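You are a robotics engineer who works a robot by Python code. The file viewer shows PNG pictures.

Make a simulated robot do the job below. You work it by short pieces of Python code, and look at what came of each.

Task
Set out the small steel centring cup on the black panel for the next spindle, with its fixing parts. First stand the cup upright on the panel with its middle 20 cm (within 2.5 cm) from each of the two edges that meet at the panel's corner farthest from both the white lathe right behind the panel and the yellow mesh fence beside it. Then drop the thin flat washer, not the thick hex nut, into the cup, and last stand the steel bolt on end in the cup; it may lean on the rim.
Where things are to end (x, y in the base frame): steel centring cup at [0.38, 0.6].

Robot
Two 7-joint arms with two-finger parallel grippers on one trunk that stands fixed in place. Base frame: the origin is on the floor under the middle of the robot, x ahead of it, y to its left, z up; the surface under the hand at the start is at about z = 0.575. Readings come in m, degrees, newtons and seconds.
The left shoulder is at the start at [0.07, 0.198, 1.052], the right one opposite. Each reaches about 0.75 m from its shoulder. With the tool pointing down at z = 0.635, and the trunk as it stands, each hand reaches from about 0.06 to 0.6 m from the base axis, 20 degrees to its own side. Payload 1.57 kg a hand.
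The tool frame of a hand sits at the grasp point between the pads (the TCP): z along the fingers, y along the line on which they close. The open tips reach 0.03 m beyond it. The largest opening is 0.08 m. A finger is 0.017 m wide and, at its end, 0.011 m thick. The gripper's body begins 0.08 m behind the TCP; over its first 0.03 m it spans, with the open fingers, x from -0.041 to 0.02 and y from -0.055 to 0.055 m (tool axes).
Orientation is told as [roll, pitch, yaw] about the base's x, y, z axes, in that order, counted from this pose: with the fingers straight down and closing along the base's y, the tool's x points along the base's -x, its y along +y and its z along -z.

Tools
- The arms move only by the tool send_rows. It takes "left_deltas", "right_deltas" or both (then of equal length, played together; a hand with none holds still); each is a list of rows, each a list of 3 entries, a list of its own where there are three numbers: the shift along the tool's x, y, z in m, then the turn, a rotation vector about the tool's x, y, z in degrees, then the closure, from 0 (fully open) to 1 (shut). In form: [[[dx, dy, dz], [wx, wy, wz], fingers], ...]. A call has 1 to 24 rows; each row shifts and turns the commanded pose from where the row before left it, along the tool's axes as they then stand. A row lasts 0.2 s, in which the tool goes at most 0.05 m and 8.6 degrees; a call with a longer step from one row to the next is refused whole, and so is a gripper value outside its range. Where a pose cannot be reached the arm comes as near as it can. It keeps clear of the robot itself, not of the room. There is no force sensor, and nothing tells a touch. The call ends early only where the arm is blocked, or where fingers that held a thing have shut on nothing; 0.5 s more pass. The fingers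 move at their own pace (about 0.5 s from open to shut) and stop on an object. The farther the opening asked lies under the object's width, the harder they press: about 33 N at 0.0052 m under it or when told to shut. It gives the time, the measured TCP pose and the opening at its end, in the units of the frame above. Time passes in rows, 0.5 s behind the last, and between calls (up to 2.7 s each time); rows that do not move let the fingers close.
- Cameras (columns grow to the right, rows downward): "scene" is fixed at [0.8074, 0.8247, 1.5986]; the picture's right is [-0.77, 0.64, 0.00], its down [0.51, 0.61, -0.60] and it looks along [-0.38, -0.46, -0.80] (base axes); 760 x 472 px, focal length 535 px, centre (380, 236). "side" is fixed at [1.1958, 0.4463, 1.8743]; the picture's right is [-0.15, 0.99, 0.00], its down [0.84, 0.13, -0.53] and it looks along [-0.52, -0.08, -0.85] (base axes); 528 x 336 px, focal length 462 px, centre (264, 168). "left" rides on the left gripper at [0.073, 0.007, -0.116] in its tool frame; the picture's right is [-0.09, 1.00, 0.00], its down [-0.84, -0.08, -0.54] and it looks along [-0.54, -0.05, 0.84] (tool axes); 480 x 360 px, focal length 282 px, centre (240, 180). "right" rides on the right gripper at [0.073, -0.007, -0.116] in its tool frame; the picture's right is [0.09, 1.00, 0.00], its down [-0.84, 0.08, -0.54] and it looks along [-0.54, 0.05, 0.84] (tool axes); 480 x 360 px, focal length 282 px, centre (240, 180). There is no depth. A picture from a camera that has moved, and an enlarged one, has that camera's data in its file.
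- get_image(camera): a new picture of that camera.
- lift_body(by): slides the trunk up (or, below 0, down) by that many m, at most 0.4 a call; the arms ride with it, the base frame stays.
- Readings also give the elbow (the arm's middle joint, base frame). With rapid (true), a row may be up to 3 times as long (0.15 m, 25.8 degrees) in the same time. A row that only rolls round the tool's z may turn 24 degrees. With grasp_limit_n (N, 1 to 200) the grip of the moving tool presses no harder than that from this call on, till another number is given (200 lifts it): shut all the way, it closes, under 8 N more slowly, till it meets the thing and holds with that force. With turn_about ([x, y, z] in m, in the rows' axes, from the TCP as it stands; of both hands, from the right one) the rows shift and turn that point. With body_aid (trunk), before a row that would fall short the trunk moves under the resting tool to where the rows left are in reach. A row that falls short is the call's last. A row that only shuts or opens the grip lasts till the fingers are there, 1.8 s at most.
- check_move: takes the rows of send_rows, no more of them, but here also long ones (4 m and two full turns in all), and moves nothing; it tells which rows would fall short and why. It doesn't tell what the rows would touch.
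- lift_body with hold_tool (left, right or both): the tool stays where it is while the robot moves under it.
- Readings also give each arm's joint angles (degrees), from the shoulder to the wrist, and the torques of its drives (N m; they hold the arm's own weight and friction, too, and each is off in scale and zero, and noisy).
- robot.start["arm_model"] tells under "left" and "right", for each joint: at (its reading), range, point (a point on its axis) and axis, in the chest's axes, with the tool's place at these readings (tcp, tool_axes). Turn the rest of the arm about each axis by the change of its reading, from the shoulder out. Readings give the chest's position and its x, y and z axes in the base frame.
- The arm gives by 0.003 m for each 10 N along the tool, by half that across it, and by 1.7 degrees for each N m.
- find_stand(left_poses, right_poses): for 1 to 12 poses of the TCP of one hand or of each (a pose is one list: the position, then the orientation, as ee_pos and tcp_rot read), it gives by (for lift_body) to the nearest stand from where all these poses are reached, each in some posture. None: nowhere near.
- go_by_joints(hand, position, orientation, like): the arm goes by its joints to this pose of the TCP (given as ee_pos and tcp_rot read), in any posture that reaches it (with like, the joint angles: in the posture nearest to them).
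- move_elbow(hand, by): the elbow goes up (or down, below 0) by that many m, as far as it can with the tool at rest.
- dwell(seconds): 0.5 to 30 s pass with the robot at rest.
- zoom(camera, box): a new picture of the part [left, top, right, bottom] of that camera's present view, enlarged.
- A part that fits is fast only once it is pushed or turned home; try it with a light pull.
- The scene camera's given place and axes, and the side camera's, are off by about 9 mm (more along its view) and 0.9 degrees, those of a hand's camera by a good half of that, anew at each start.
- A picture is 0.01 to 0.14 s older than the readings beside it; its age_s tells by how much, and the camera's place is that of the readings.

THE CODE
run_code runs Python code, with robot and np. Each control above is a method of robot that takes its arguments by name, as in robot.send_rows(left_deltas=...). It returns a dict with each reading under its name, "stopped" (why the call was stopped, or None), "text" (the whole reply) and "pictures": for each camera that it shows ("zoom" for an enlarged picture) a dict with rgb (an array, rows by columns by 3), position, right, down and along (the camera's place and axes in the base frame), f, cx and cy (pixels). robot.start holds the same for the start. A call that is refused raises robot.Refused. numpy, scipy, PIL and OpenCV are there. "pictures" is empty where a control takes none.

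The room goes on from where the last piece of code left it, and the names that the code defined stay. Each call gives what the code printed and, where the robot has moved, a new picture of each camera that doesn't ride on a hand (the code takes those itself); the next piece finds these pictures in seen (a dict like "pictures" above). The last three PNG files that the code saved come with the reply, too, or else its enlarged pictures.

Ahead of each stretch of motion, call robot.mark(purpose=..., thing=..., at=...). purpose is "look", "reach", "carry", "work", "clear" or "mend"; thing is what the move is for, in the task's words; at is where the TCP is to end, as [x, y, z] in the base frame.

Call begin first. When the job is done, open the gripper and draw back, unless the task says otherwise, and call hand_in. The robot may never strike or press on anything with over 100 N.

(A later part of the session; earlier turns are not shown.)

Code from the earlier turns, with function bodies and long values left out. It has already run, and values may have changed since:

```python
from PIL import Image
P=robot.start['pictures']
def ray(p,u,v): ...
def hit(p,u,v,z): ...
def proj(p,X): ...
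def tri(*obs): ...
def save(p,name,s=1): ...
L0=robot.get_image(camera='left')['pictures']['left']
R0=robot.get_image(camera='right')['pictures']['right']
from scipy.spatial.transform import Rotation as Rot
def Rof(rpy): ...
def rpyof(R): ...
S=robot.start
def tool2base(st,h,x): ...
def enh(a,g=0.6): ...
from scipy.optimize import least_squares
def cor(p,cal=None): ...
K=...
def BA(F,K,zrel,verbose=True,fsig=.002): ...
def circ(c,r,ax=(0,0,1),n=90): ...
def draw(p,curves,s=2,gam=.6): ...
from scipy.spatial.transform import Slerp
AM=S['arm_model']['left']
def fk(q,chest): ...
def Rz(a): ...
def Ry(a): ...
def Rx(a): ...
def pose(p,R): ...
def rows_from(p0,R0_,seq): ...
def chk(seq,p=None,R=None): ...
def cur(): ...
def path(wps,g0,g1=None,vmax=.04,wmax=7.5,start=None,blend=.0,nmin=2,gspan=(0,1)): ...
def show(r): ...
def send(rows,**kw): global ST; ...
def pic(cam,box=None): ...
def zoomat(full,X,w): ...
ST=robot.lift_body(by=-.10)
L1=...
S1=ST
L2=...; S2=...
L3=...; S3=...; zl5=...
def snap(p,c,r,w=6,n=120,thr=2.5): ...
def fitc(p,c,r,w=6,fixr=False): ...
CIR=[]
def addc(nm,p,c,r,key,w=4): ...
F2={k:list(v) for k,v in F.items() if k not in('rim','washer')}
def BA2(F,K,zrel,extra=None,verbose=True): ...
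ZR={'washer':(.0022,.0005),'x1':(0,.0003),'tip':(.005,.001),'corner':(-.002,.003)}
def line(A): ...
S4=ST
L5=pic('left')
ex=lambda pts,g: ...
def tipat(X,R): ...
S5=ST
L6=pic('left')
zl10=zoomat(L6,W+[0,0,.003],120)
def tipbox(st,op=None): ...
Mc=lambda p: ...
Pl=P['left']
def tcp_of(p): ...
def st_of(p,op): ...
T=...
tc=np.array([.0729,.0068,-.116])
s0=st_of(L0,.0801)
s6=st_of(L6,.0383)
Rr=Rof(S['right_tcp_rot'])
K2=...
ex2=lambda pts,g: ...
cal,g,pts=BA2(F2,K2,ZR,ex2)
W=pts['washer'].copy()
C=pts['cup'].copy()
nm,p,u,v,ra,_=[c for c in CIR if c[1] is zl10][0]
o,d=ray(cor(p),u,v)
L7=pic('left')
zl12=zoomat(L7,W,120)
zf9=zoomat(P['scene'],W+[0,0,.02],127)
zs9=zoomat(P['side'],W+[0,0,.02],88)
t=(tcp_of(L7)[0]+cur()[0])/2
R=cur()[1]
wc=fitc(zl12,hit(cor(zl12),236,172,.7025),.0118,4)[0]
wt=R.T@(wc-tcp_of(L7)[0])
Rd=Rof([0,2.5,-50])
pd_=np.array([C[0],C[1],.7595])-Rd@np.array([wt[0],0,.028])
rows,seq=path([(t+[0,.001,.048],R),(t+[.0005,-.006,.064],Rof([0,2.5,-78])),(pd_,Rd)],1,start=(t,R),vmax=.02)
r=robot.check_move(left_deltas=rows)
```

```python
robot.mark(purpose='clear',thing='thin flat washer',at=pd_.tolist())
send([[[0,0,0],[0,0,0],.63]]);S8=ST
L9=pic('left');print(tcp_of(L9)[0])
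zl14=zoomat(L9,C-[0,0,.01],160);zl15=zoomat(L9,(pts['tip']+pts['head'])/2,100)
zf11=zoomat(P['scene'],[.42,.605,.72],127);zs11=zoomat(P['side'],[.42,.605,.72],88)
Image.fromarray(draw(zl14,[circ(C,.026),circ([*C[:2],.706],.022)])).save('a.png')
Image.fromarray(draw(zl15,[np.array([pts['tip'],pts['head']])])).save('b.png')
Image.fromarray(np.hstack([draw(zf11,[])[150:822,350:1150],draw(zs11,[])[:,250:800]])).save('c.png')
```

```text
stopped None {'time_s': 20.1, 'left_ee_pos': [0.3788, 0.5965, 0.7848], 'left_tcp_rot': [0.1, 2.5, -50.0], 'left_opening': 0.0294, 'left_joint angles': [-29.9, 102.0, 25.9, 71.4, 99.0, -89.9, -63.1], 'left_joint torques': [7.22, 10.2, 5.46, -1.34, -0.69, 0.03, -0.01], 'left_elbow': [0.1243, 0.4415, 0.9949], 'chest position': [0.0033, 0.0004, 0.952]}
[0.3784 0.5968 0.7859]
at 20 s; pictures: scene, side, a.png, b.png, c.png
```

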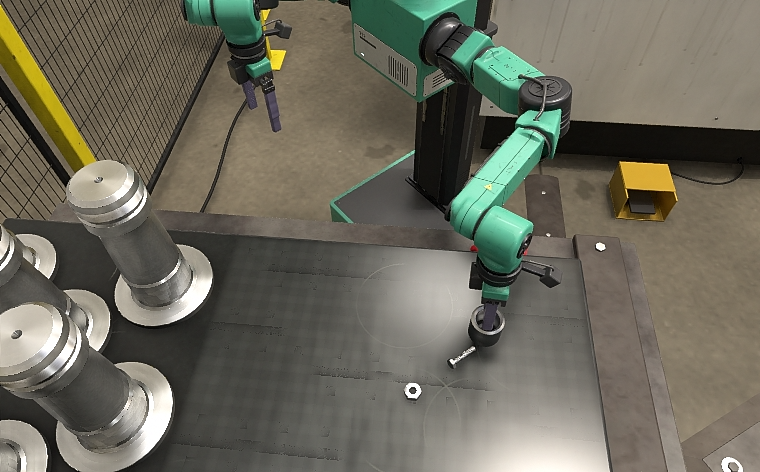

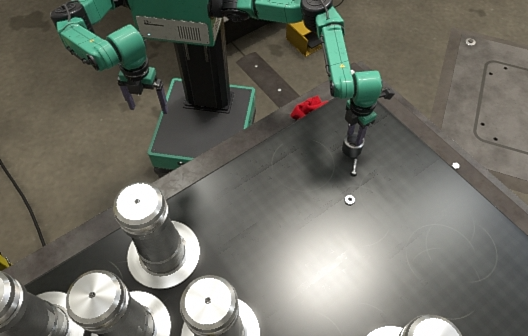

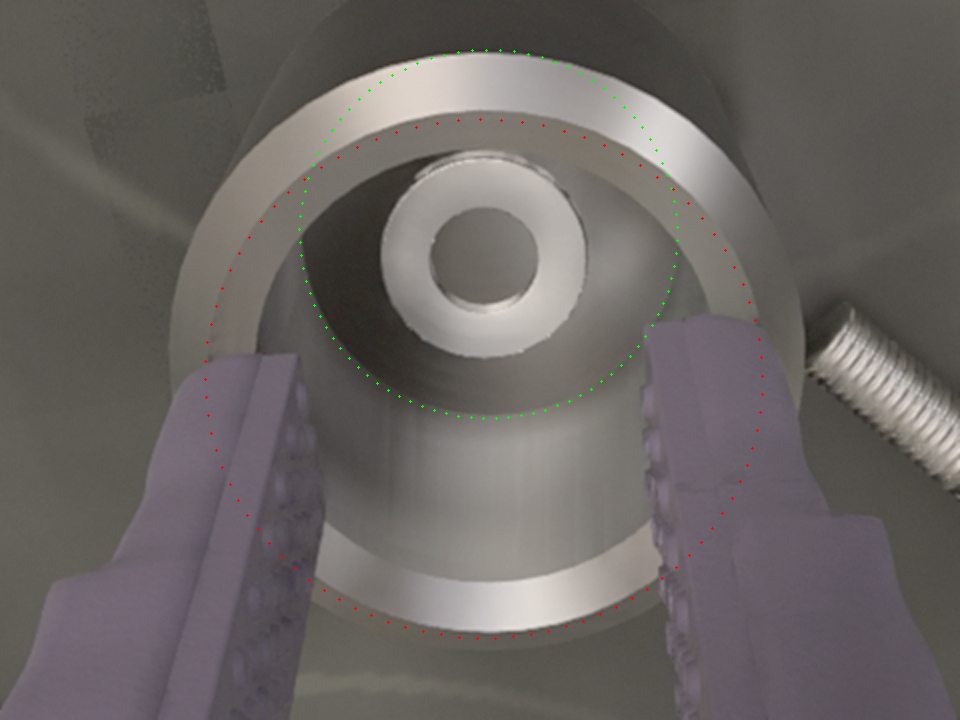

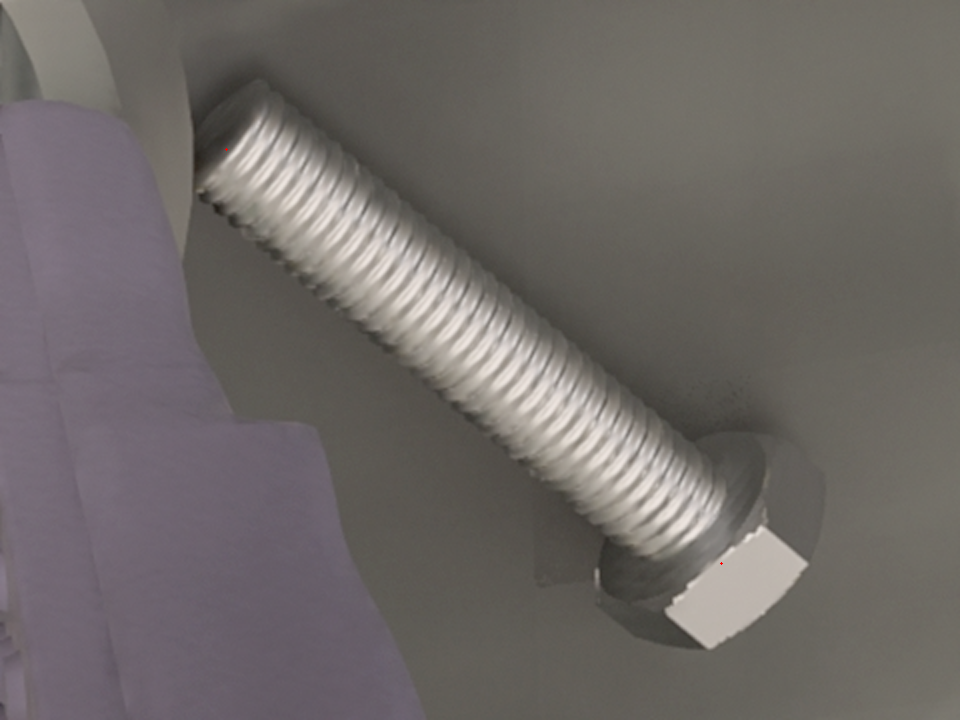

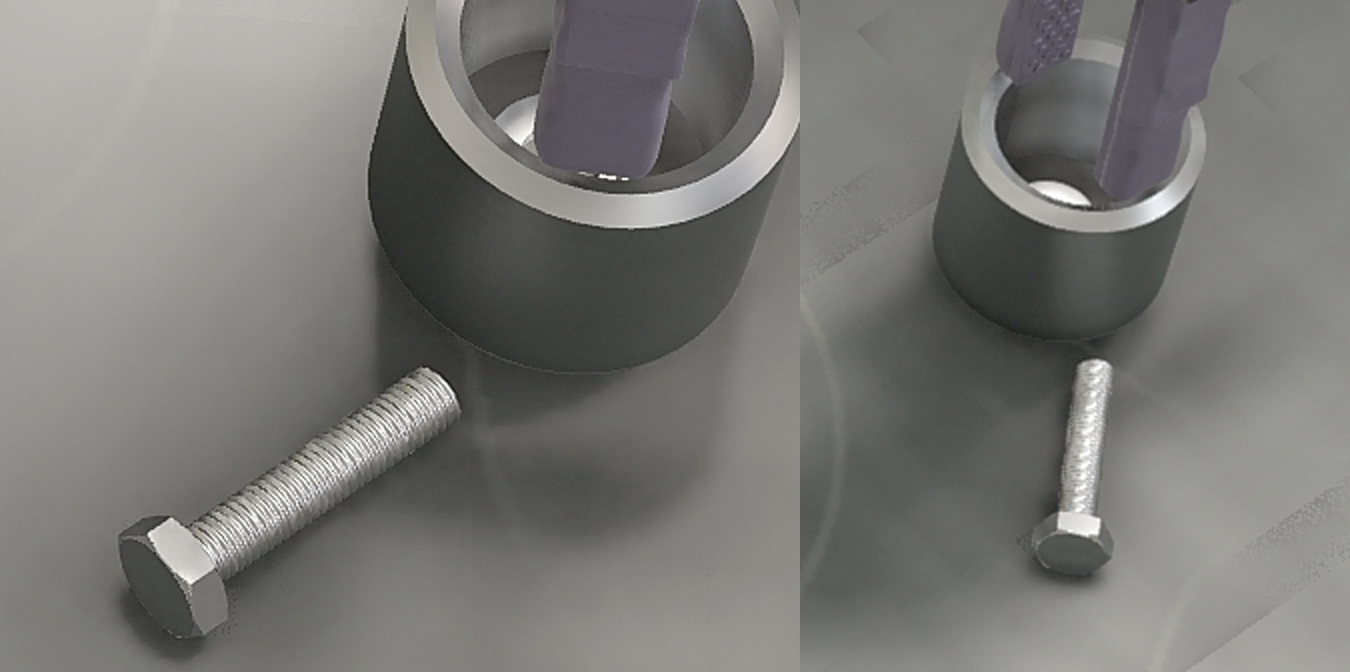

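```python
cc,rr,*_=fitc(zl14,C,.026,6);off=C-cc;print('cup in this view',cc,rr)
for z in (.707,.7085,.71):
    wi,rw,*_=fitc(zl14,hit(cor(zl14),242,129,z),.0118,3);print(wi,rw)
WI=fitc(zl14,hit(cor(zl14),242,129,.7085),.0118,3)[0]+off;print('washer in cup',WI)
def boltc(T,H):
    a=(H-T)/np.linalg.norm(H-T)
    return [circ(T+a*.0008,.005,a,30),circ(T+a*.025,.005,a,30),circ(H-a*.0064,.0085,a,40),circ(H,.0085,a,40)]
T=np.array([.4178,.6113,.705]);H=np.array([.4740,.6072,.7085])
Image.fromarray(draw(zl15,boltc(T-off,H-off))).save('a.png');Image.fromarray(draw(zl5,boltc(T,H))).save('b.png')
Image.fromarray(np.hstack([draw(zf11,boltc(T,H))[150:822,350:1150],draw(zs11,boltc(T,H))[:,250:800]])).save('c.png')
lo,hi=np.array(AM['range']).T
def ik(p,R,q0,chest):
    def f(q):
        a,b,J=fk(q,chest);return np.r_[(a-p)*1000,Rot.from_matrix(b@R.T).as_rotvec(degrees=True)*3,(q-q0)*.02]
    o=least_squares(f,np.clip(q0,lo+.1,hi-.1),bounds=(lo,hi));return o.x,np.abs(o.fun[:6]).max()
Rb=Rof([0,-5,-4.2]);ab=(H-T)/np.linalg.norm(H-T);print(np.linalg.norm(H-T),ab)
G=T+ab*.006;pb=G-Rb[:,2]*.0262;print(pb,pb+Rb[:,2]*.03)
ch=np.array(ST['chest position'])+[.002,.002,-.002]
for az in (70,90,105,120):
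    Rp=Rof([0,86,az-180]);pp=np.array([*C[:2],.761])-Rp[:,2]*.026
    wp=[(pb+[0,0,.06],Rb),(pb,Rb),(pb+[.003,0,.07],Rb),(pp+[0,0,.06],Rp),(pp,Rp)]
    print(az,robot.check_move(left_deltas=rows_from(*cur(),[(a,b,.6) for a,b in wp]))['text'])
    q=np.array(ST['left_joint angles']);st=cur()
    for w in wp:
        _,sq=path([w],0,start=st);st=w
        for s in sq: q,e=ik(s[0],s[1],q,ch)
        J=fk(q,ch)[2];print('  ',q.round(0),round(e,1),J[3].round(3),J[5].round(3))
```

```text
cup in this view [0.3773 0.5991 0.7517] 0.025984925227726365
[0.378  0.5966 0.707 ] 0.011970557527101387
[0.3778 0.597  0.7085] 0.011877458537433785
[0.3775 0.5975 0.71  ] 0.011784445685842032
washer in cup [0.378  0.5963 0.7085]
0.05645794895318105 [ 0.9954 -0.0726  0.062 ]
[0.4215 0.611  0.7315] [0.4241 0.6108 0.7016]
70 every row is in reach
   [-49. 115.  32.  50. 117. -82. -29.] 0.0 [0.177 0.42  1.011] [0.403 0.612 1.001]
   [-58. 113.  33.  52. 120. -73. -29.] 0.0 [0.181 0.422 0.992] [0.403 0.612 0.941]
   [-50. 116.  33.  47. 118. -83. -30.] 0.0 [0.183 0.416 1.014] [0.406 0.612 1.011]
   [-18. 129. -41. 126.  11. -86. -21.] 0.0 [0.136 0.404 1.081] [0.297 0.377 0.838]
   [-34. 118. -31. 118.   7. -91. -20.] 0.0 [0.151 0.426 1.027] [0.297 0.377 0.778]
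90 every row is in reach
   [-49. 115.  32.  50. 117. -82. -29.] 0.0 [0.177 0.42  1.011] [0.403 0.612 1.001]
   [-58. 113.  33.  52. 120. -73. -29.] 0.0 [0.181 0.422 0.992] [0.403 0.612 0.941]
   [-50. 116.  33.  47. 118. -83. -30.] 0.0 [0.183 0.416 1.014] [0.406 0.612 1.011]
   [-37. 135. -17. 117.  45. -94. -22.] 0.0 [0.198 0.38  1.072] [0.378 0.363 0.838]
   [-53. 134.  -9. 110.  45. -94. -16.] 0.0 [0.226 0.382 1.031] [0.378 0.363 0.778]
105 every row is in reach
   [-49. 115.  32.  50. 117. -82. -29.] 0.0 [0.177 0.42  1.011] [0.403 0.612 1.001]
   [-58. 113.  33.  52. 120. -73. -29.] 0.0 [0.181 0.422 0.992] [0.403 0.612 0.941]
   [-50. 116.  33.  47. 118. -83. -30.] 0.0 [0.183 0.416 1.014] [0.406 0.612 1.011]
   [-49. 141.  -5. 103.  66. -97. -26.] 0.0 [0.236 0.359 1.055] [0.439 0.371 0.838]
   [-63. 141.  -0.  96.  67. -95. -20.] 0.0 [0.259 0.355 1.014] [0.439 0.371 0.778]
120 left hand would fall short: row 5 (row 5: joint 1, 2 at its end (1 is at the shoulder); short by 0.037 m and 0.0 degrees; another posture of the arm reaches the last pose; with body_aid the robot looks for a place from which the rows are in reach)
   [-49. 115.  32.  50. 117. -82. -29.] 0.0 [0.177 0.42  1.011] [0.403 0.612 1.001]
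   [-58. 113.  33.  52. 120. -73. -29.] 0.0 [0.181 0.422 0.992] [0.403 0.612 0.941]
   [-50. 116.  33.  47. 118. -83. -30.] 0.0 [0.183 0.416 1.014] [0.406 0.612 1.011]
   [ -63.  145.    3.   82.   82. -102.  -33.] 0.0 [0.268 0.342 1.022] [0.495 0.394 0.838]
   [-66. 147.   1.  85.  84. -94. -26.] 9.6 [0.275 0.335 1.011] [0.477 0.388 0.798]
at 20 s; pictures: scene, side, a.png, b.png, c.png
```

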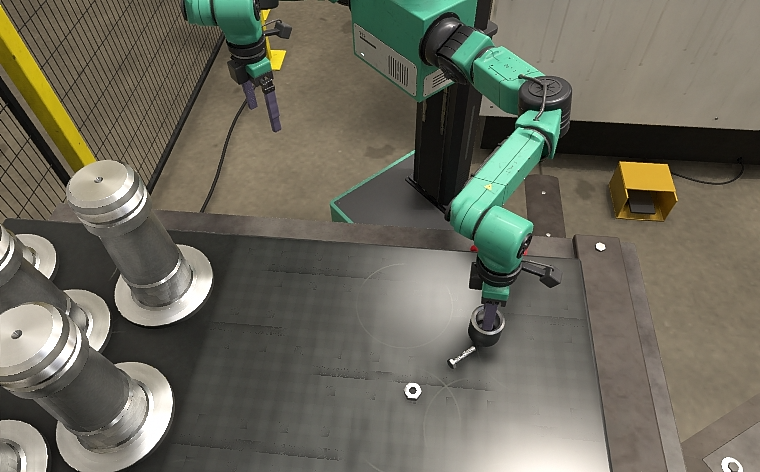

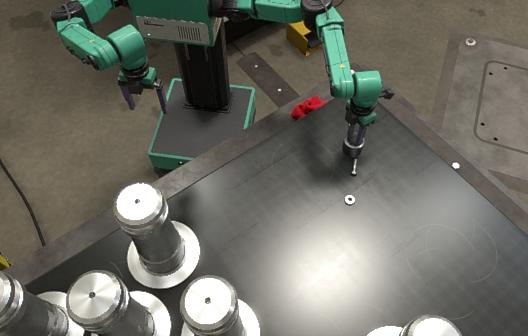

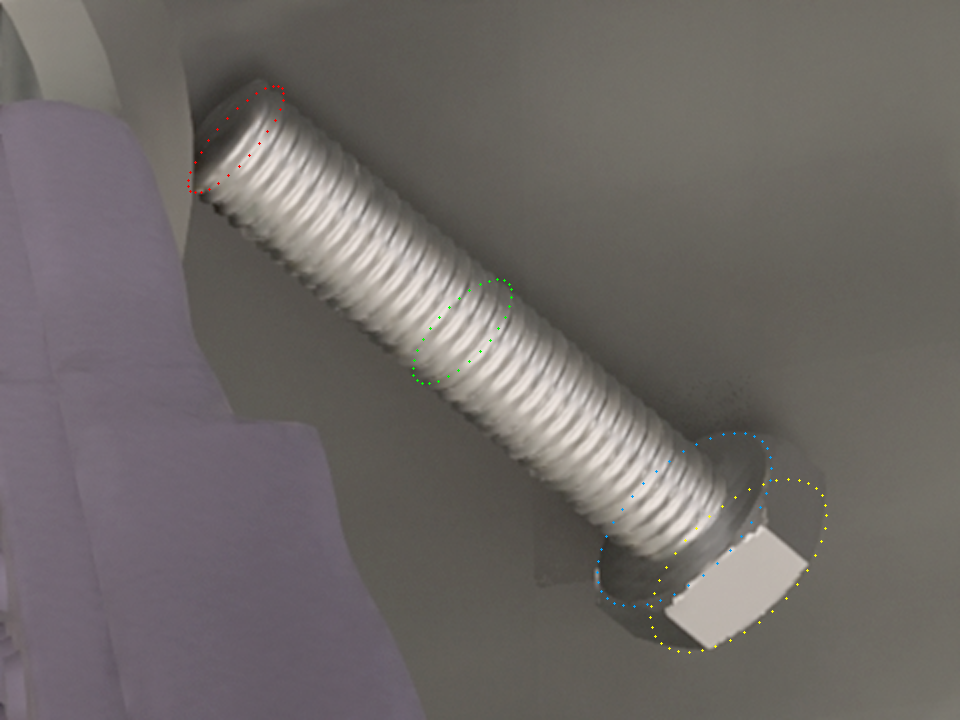

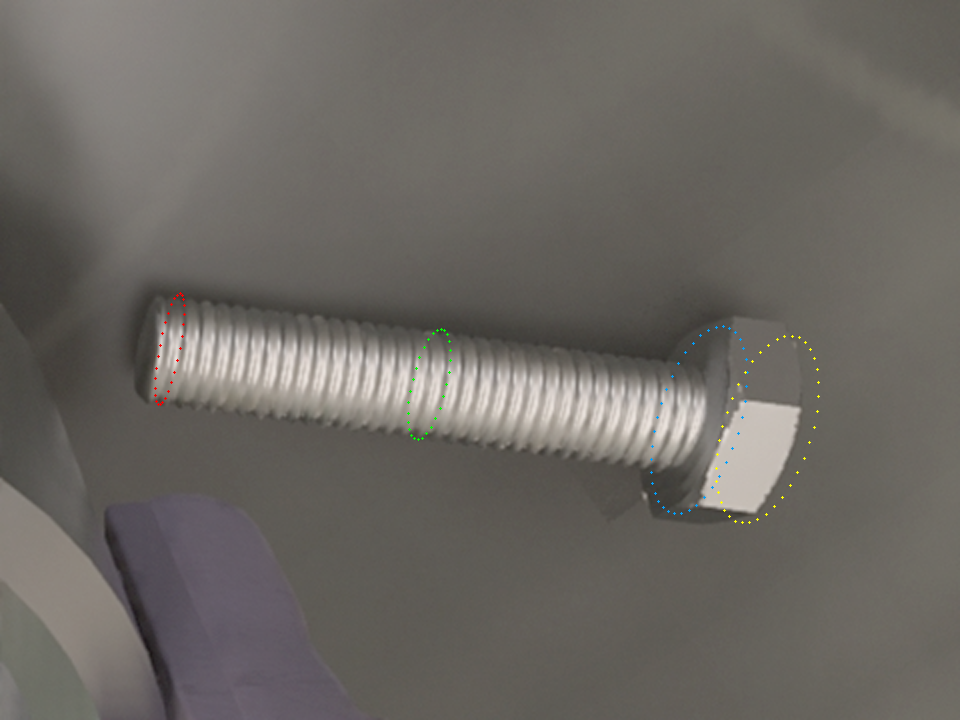

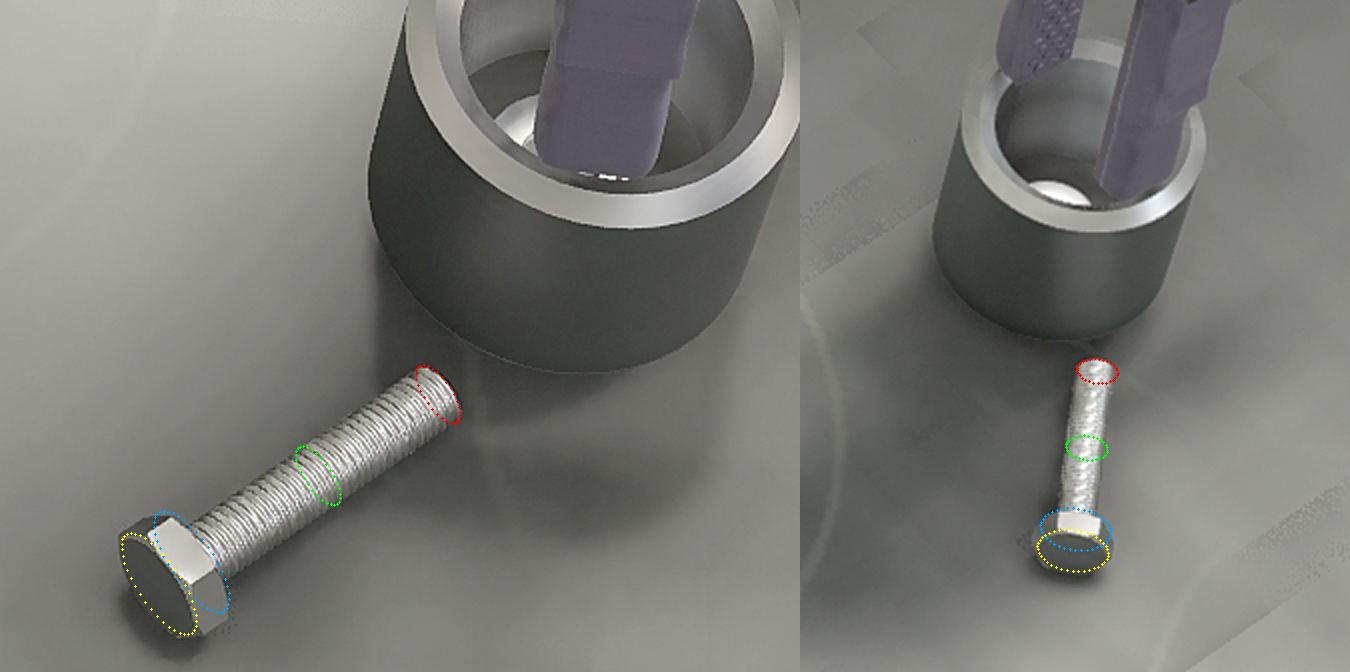

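```python
T=np.array([.4175,.6108,.705]);H=np.array([.4736,.6068,.7085]);ab=(H-T)/np.linalg.norm(H-T)
Rb=Rof([0,-4.5,-4.1]);G=T+ab*.006;pb=G-Rb[:,2]*.026
robot.mark(purpose='reach',thing='steel bolt',at=pb.tolist())
t=np.array([.3787,.5963,.7854]);R=Rof([0,2.5,-50.05])
def finger_pts(op):
    out=[]
    for z in np.linspace(.03,-.06,46):
        th=.011 if z>.008 else .016
        hw=.0085 if z>.008 else .0095
        for s in(-1,1):
            for y in np.linspace(op/2,op/2+th,5):
                for x in(-hw,0,hw): out.append([x,s*y,z])
    return np.array(out)
def cupdist(X):
    r=np.linalg.norm(X[:,:2]-C[:2],axis=1);dr=np.maximum(np.maximum(r-.030,.022-r),0);dz=np.maximum(X[:,2]-.752,0)
    return np.hypot(dr,dz).min()
pre=tipat([.4265,.6102,.714],Rb)
rows,seq=path([(tipat([.402,.605,.762],Rof([0,-1.5,-24])),Rof([0,-1.5,-24])),(tipat([.4235,.6104,.756],Rb),Rb),(pre,Rb)],.63,.70,start=(t,R),vmax=.018)
for s in seq: print(s[0]+s[1][:,2]*.03,rpyof(s[1]).round(1),round(cupdist(s[0]+finger_pts(.08*(1-s[2]))@s[1].T),4))
r=robot.check_move(left_deltas=rows);print(len(rows),r['text'])
print('final gap',cupdist(pb+finger_pts(.02)@Rb.T))
if 'every row' in r['text'] and min(cupdist(s[0]+finger_pts(.08*(1-s[2]))@s[1].T) for s in seq)>.003:
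    send(rows);S9=ST
    L10=pic('left');print(tcp_of(L10)[0],pre);save(L10,'a.png',2)
    zl16=zoomat(L10,G+[0,0,.01],200)
    zf12=zoomat(P['scene'],[.42,.605,.73],127);zs12=zoomat(P['side'],[.42,.605,.73],88)
    s_=st_of(L10,ST['left_opening'])
    Image.fromarray(draw(zl16,[circ(C,.026)]+boltc(T,H))).save('b.png')
    Image.fromarray(np.hstack([draw(zf12,[tipbox(s_)])[150:822,350:1150],draw(zs12,[tipbox(s_)])[:,250:800]])).save('c.png')
```

```text
[0.3797 0.598  0.7566] [  0.    2.1 -47.8] 0.0043
[0.3841 0.5995 0.7588] [ -0.    1.3 -42.7] 0.0066
[0.3896 0.6013 0.7606] [ -0.1   0.4 -36.6] 0.0085
[0.3954 0.6031 0.7616] [ -0.1  -0.5 -30.5] 0.0096
[0.4015 0.6049 0.762 ] [ -0.   -1.4 -24.5] 0.0099
[0.4087 0.6068 0.7615] [  0.1  -2.5 -17.3] 0.0093
[0.4168 0.6089 0.7598] [ 0.1 -3.7 -9.5] 0.0072
[0.4226 0.6103 0.7571] [ 0.  -4.4 -4.5] 0.007
[0.4246 0.6104 0.7514] [ 0.  -4.5 -4.1] 0.0074
[0.4259 0.6104 0.7372] [ 0.  -4.5 -4.1] 0.0076
[0.4264 0.6103 0.7215] [ 0.  -4.5 -4.1] 0.0059
[0.4265 0.6102 0.714 ] [ 0.  -4.5 -4.1] 0.0054
12 every row is in reach
final gap 0.0017510619624800615
stopped None {'time_s': 23.1, 'left_ee_pos': [0.4258, 0.6109, 0.7429], 'left_tcp_rot': [-0.1, -4.4, -4.2], 'left_opening': 0.0235, 'left_joint angles': [-58.3, 115.6, 33.9, 48.4, 120.5, -75.7, -29.9], 'left_joint torques': [9.54, 5.97, 3.32, -2.92, -0.74, 0.12, 0.01], 'left_elbow': [0.1867, 0.4154, 0.9988], 'chest position': [0.0037, 0.0004, 0.952]}
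[0.4263 0.6119 0.7441] [0.4242 0.6104 0.7439]
at 23 s; pictures: scene, side, a.png, b.png, c.png
```

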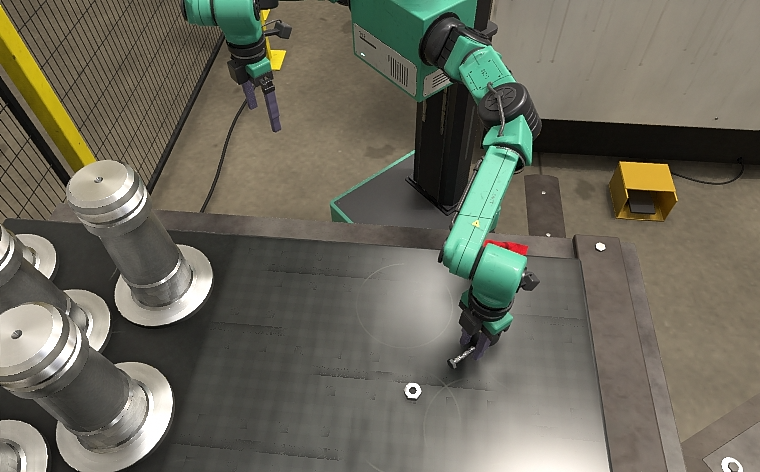

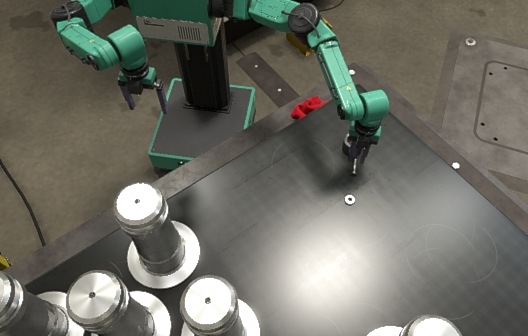

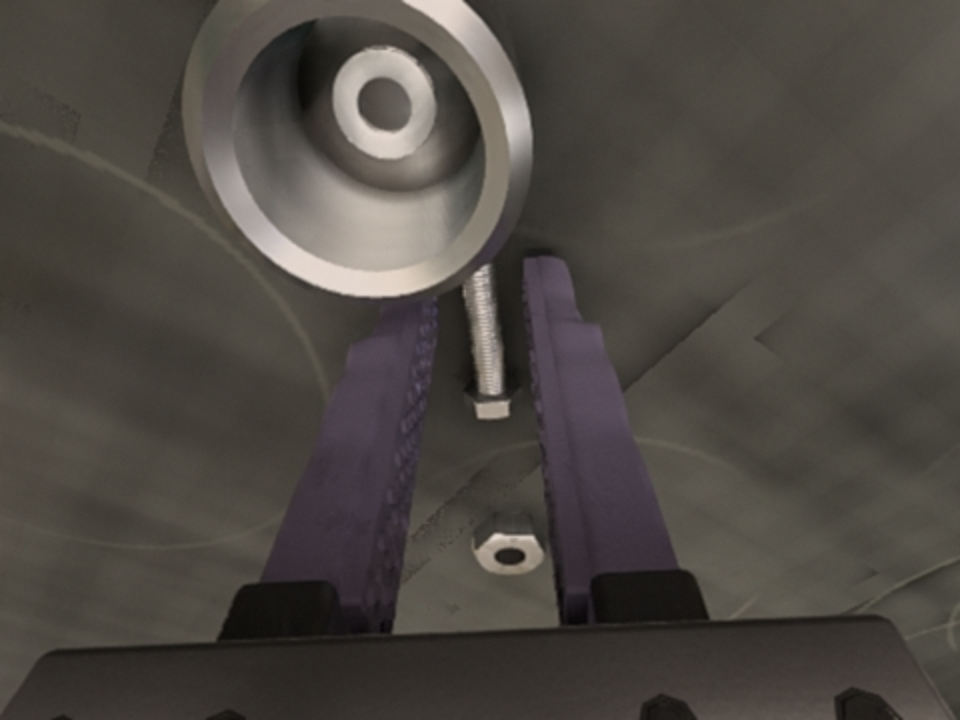

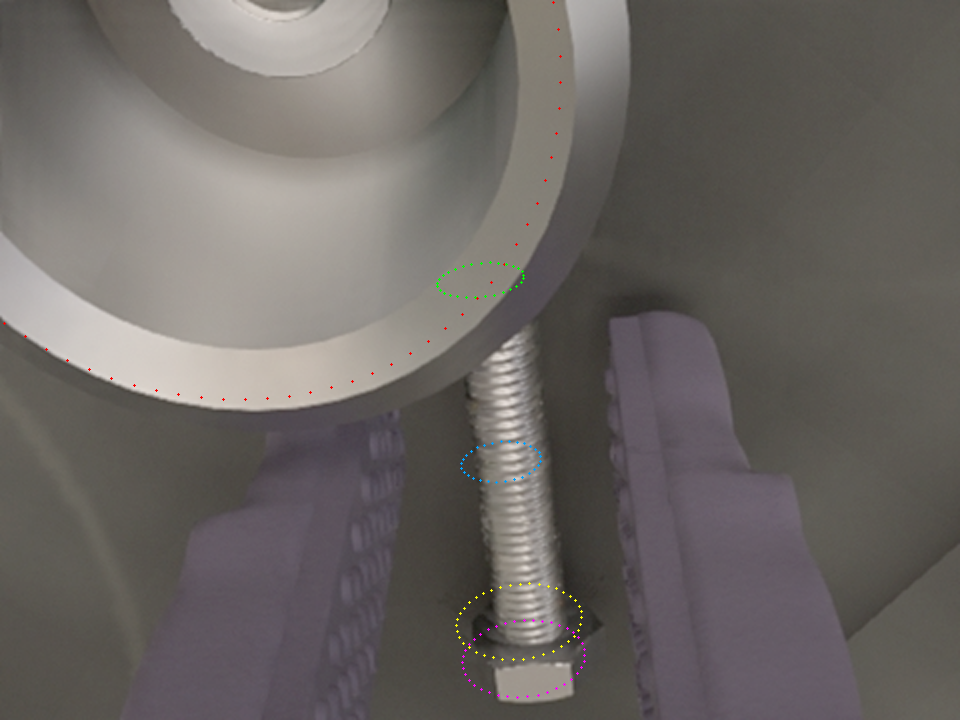

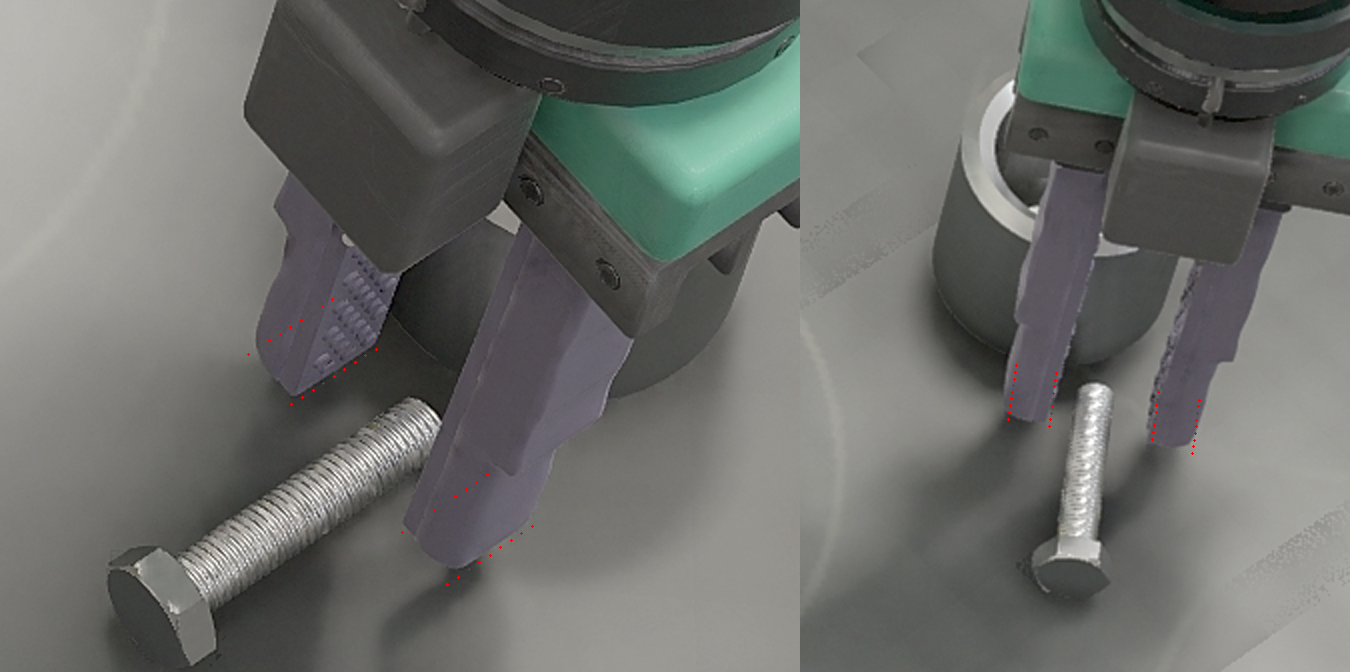

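```python
def cupfix(p,w=6):
    cc,rr,q,n,e=fitc(p,C,.026,w);o=cor(p)['position'];c2=o+(cc-o)*.0260/rr
    print('cup seen',cc,round(rr,5),n,round(e,5),'->',c2);return C-c2
zl17=pic('left',[70,0,290,165]);off=cupfix(zl17,10)
t,R=tcp_of(L10);t=t+off;print(t,rpyof(R))
print('washer',fitc(zl17,WI-off,.0118,5)[0]+off)
print('shank',hit(cor(zl16),507/2,380/2,.7058-off[2])+off,hit(cor(zl16),527/2,600/2,.7078-off[2])+off)
G=T+ab*.0063;pb=G-Rb[:,2]*.026
print(pb-t)
if np.linalg.norm(off)<.003:
    rows,seq=path([(pb,Rb)],.70,.75,start=(t,Rof([0,-4.5,-4.1])),vmax=.006)
    rows.append([[0,0,0],[0,0,0],1])
    send(rows,grasp_limit_n=30);S10=ST
    L11=pic('left');print(tcp_of(L11)[0],pb);save(L11,'a.png',2)
    zl18=zoomat(L11,G+[0.01,0,0],160)
    zl19=pic('left',[60,0,300,180]);off=cupfix(zl19,8);print('true tcp',tcp_of(L11)[0]+off)
    zf13=zoomat(P['scene'],[.42,.605,.73],127);zs13=zoomat(P['side'],[.42,.605,.73],88)
    Image.fromarray(draw(zl18,boltc(T-off,H-off))).save('b.png')
    Image.fromarray(np.hstack([draw(zf13,boltc(T,H))[150:822,350:1150],draw(zs13,boltc(T,H))[:,250:800]])).save('c.png')
```

```text
cup seen [0.3788 0.5993 0.7517] 0.02594 91 3e-05 -> [0.3789 0.5992 0.7515]
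[0.425  0.611  0.7443] [-0.0946 -4.5496 -4.0733]
washer [0.3781 0.5966 0.7085]
shank [0.4303 0.6107 0.7058] [0.463  0.6079 0.7078]
[-0.0032 -0.0005 -0.013 ]
stopped None {'time_s': 24.5, 'left_ee_pos': [0.4223, 0.6098, 0.7315], 'left_tcp_rot': [0.1, -4.7, -4.2], 'left_opening': 0.0084, 'left_joint angles': [-57.2, 113.7, 32.5, 51.9, 119.1, -73.3, -28.5], 'left_joint torques': [8.74, 6.6, 3.62, -2.4, -0.53, 0.14, -0.01], 'left_elbow': [0.1802, 0.4233, 0.9925], 'chest position': [0.0034, 0.0003, 0.952]}
[0.4222 0.6101 0.7318] [0.4217 0.6105 0.7313]
cup seen [0.3784 0.5981 0.7517] 0.02602 108 3e-05 -> [0.3784 0.5981 0.7518]
true tcp [0.4213 0.6104 0.7318]
at 25 s; pictures: scene, side, a.png, b.png, c.png
```

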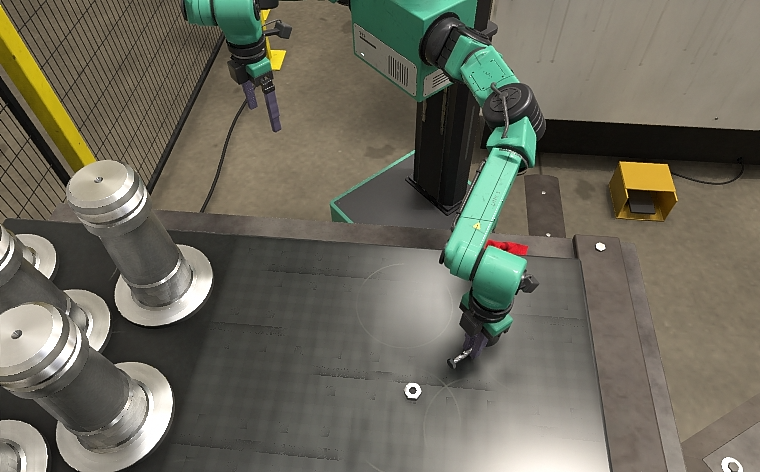

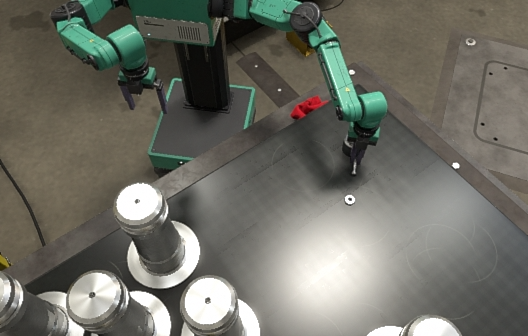

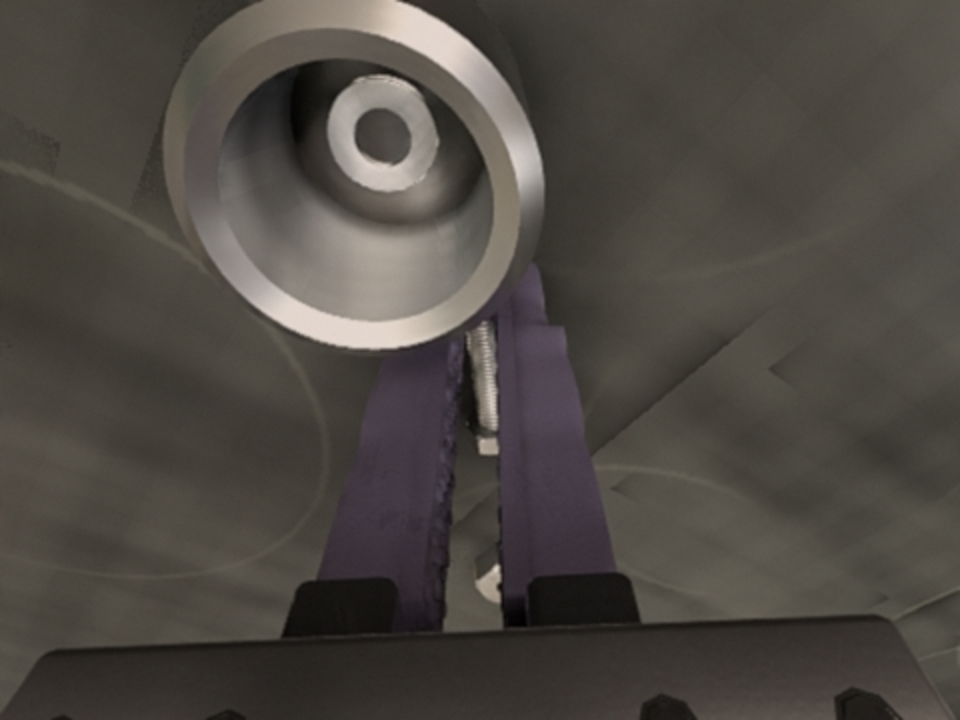

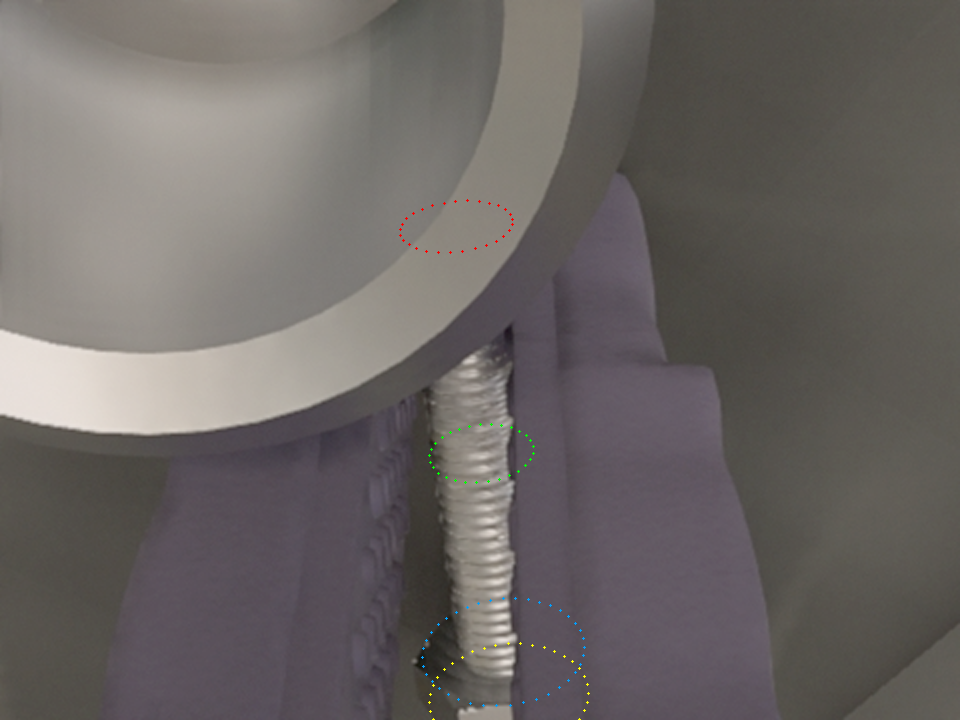

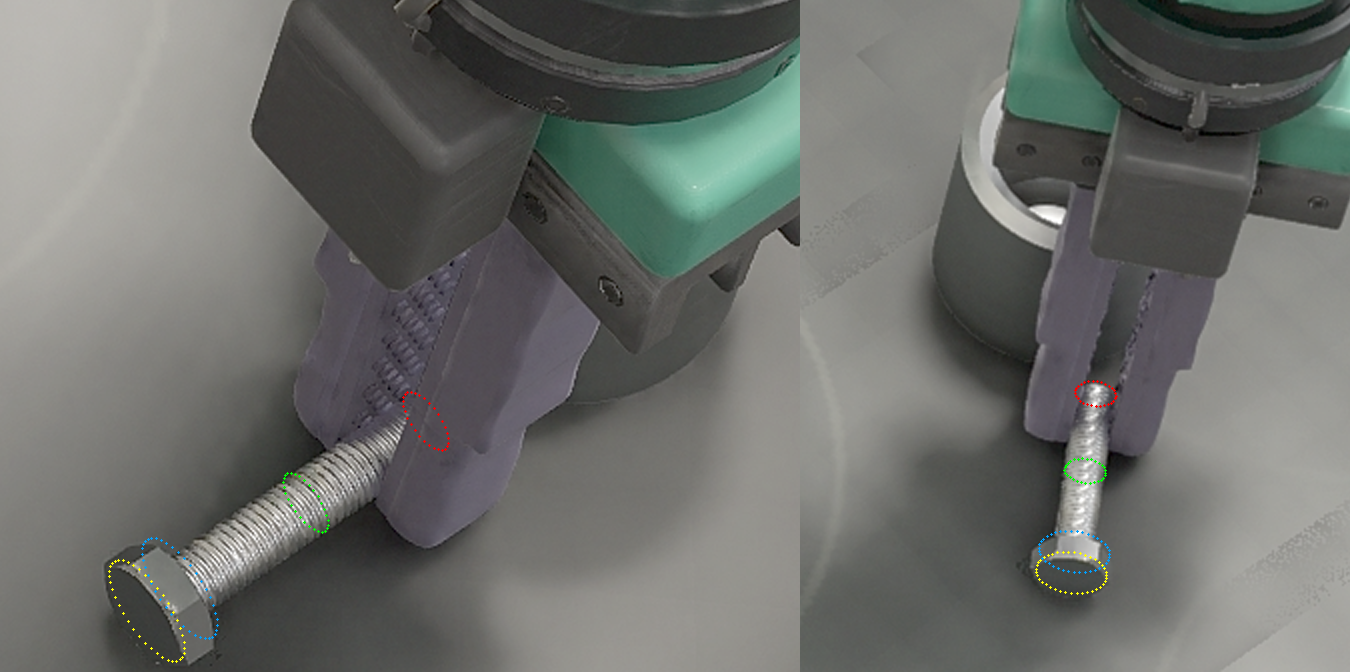

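```python
t=tcp_of(L11)[0]+off;R=Rof([0,-4.6,-4.15])
Tt=R.T@(T-t);Ht=R.T@(H-t);Tt[1]=Ht[1]=0;print(Tt,Ht,np.degrees(np.arctan2(*(Tt-Ht)[[2,0]])))
WI=np.array([.3781,.5965,.7085])
AZ=92;Rp=Rof([0,86,AZ-180])
pp=WI+[0,0,.001]-Rp@Ht;print('final',pp,cupdist(pp+finger_pts(.0084)@Rp.T),cupdist(pp+finger_pts(.02)@Rp.T))
ph=pp+[0,0,.054]
sl=Slerp([0,1],Rot.from_matrix([R,Rp]))
wps=[(t+[.004,0,.035],R),(t+[.004,-.002,.072],sl(.12).as_matrix()),(np.array([.402,.590,.826]),sl(.6).as_matrix()),(ph,Rp)]
rows,seq=path(wps,1,start=(t,R),vmax=.022,wmax=7.2)
BP=np.vstack(boltc(Tt,Ht))
for s in seq: print(s[0],(s[0]+s[1]@Ht),round(cupdist(s[0]+finger_pts(.0084)@s[1].T),4),round(cupdist(s[0]+BP@s[1].T),4),round(np.linalg.norm(s[0]-s[1][:,2]*.21-[.071,.198,.952]),3))
r=robot.check_move(left_deltas=rows);print(len(rows),r['text'])
print(robot.check_move(left_deltas=rows_from(t,R,[(a,b,1) for a,b in wps+[(pp,Rp)]]))['text'])
```

```text
[0.006  0.     0.0264] [-0.0504  0.      0.0274] -1.039038172123487
final [0.3789 0.5727 0.7616] 0.0 0.0
[0.4226 0.6104 0.7399] [0.4749 0.6066 0.7166] 0.0036 0.0122 0.532
[0.4249 0.6104 0.7573] [0.4771 0.6066 0.7341] 0.0072 0.0144 0.534
[0.4253 0.6102 0.7783] [0.4771 0.6059 0.7541] 0.0096 0.0144 0.534
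[0.4253 0.609  0.7987] [0.4744 0.603  0.7697] 0.0169 0.0209 0.533
[0.4251 0.6076 0.8067] [0.4714 0.6007 0.7735] 0.0242 0.0273 0.529
[0.4239 0.6059 0.8116] [0.4672 0.5985 0.7747] 0.0287 0.032 0.524
[0.4216 0.6039 0.8157] [0.4616 0.5965 0.7754] 0.0314 0.0368 0.517
[0.4185 0.6015 0.8192] [0.455  0.5947 0.7755] 0.0335 0.0371 0.508
[0.4149 0.599  0.8219] [0.4478 0.5931 0.7752] 0.0365 0.0361 0.497
[0.4111 0.5964 0.8239] [0.4401 0.592  0.7746] 0.0394 0.0301 0.486
[0.4073 0.5938 0.8253] [0.4325 0.5912 0.7738] 0.0424 0.0249 0.473
[0.4036 0.5912 0.8259] [0.4252 0.5909 0.7728] 0.0455 0.0192 0.461
[0.4004 0.5888 0.826 ] [0.4184 0.5909 0.7716] 0.0484 0.0152 0.45
[0.3971 0.5863 0.8256] [0.4117 0.5911 0.7704] 0.0509 0.0137 0.438
[0.3938 0.5837 0.8248] [0.405  0.5917 0.7691] 0.0525 0.0132 0.426
[0.3904 0.5812 0.8235] [0.3983 0.5926 0.7679] 0.053 0.0135 0.413
[0.3868 0.5785 0.8217] [0.3917 0.5936 0.7666] 0.0534 0.0143 0.401
[0.3833 0.5759 0.8193] [0.3853 0.5949 0.7653] 0.0536 0.015 0.389
[0.3803 0.5737 0.8169] [0.3803 0.596  0.7641] 0.0536 0.0161 0.38
[0.3789 0.5727 0.8156] [0.3781 0.5965 0.7635] 0.0534 0.0167 0.376
20 every row is in reach
every row is in reach
at 25 s; pictures: scene, side
```

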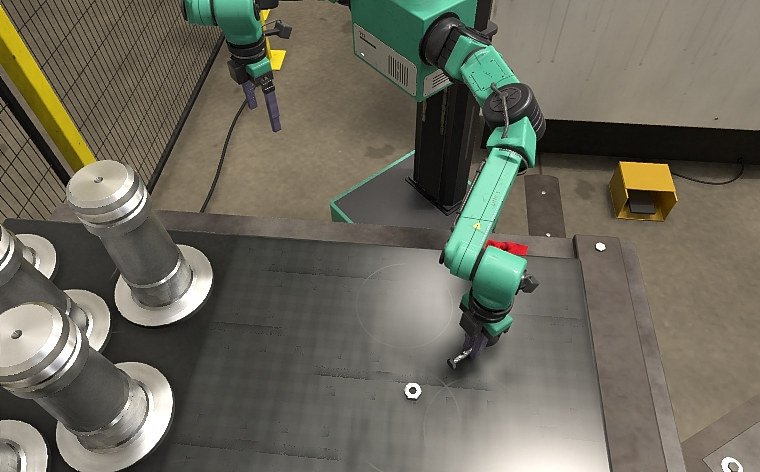

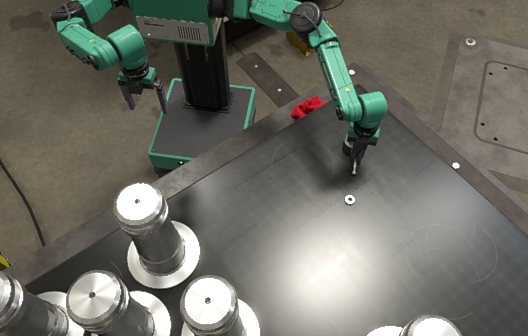

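```python
robot.mark(purpose='carry',thing='steel bolt',at=(pp+[0,0,.001]).tolist())
send(rows);S11=ST
L12=pic('left');print(tcp_of(L12)[0],ph);save(L12,'a.png',2)
t,R=tcp_of(L12);print(Rot.from_matrix(Rp.T@R).as_rotvec(degrees=True))
zl20=zoomat(L12,C+[0,0,.03],200)
zf14=zoomat(P['scene'],C+[0,0,.02],127);zs14=zoomat(P['side'],C+[0,0,.02],88)
cv=boltc(t+R@Tt,t+R@Ht)+[circ(C,.026),tipbox(st_of(L12,ST['left_opening']))]
Image.fromarray(draw(zl20,cv)).save('b.png')
Image.fromarray(np.hstack([draw(zf14,cv)[50:850,450:1100],draw(zs14,cv,3)[100:900,450:1150]])).save('c.png')
```

```text
stopped None {'time_s': 29.4, 'left_ee_pos': [0.379, 0.5727, 0.8155], 'left_tcp_rot': [3.1, 85.7, -84.6], 'left_opening': 0.0084, 'left_joint angles': [-40.1, 134.1, -13.0, 114.3, 47.1, -95.8, -22.9], 'left_joint torques': [8.85, 6.53, 2.8, -3.13, -0.4, -0.81, -0.03], 'left_elbow': [0.1993, 0.3867, 1.0641], 'chest position': [0.0035, 0.0001, 0.9516]}
[0.3785 0.5731 0.8157] [0.3789 0.5727 0.8156]
[ 0.2229 -0.3195 -0.2889]
at 29 s; pictures: scene, side, a.png, b.png, c.png
```

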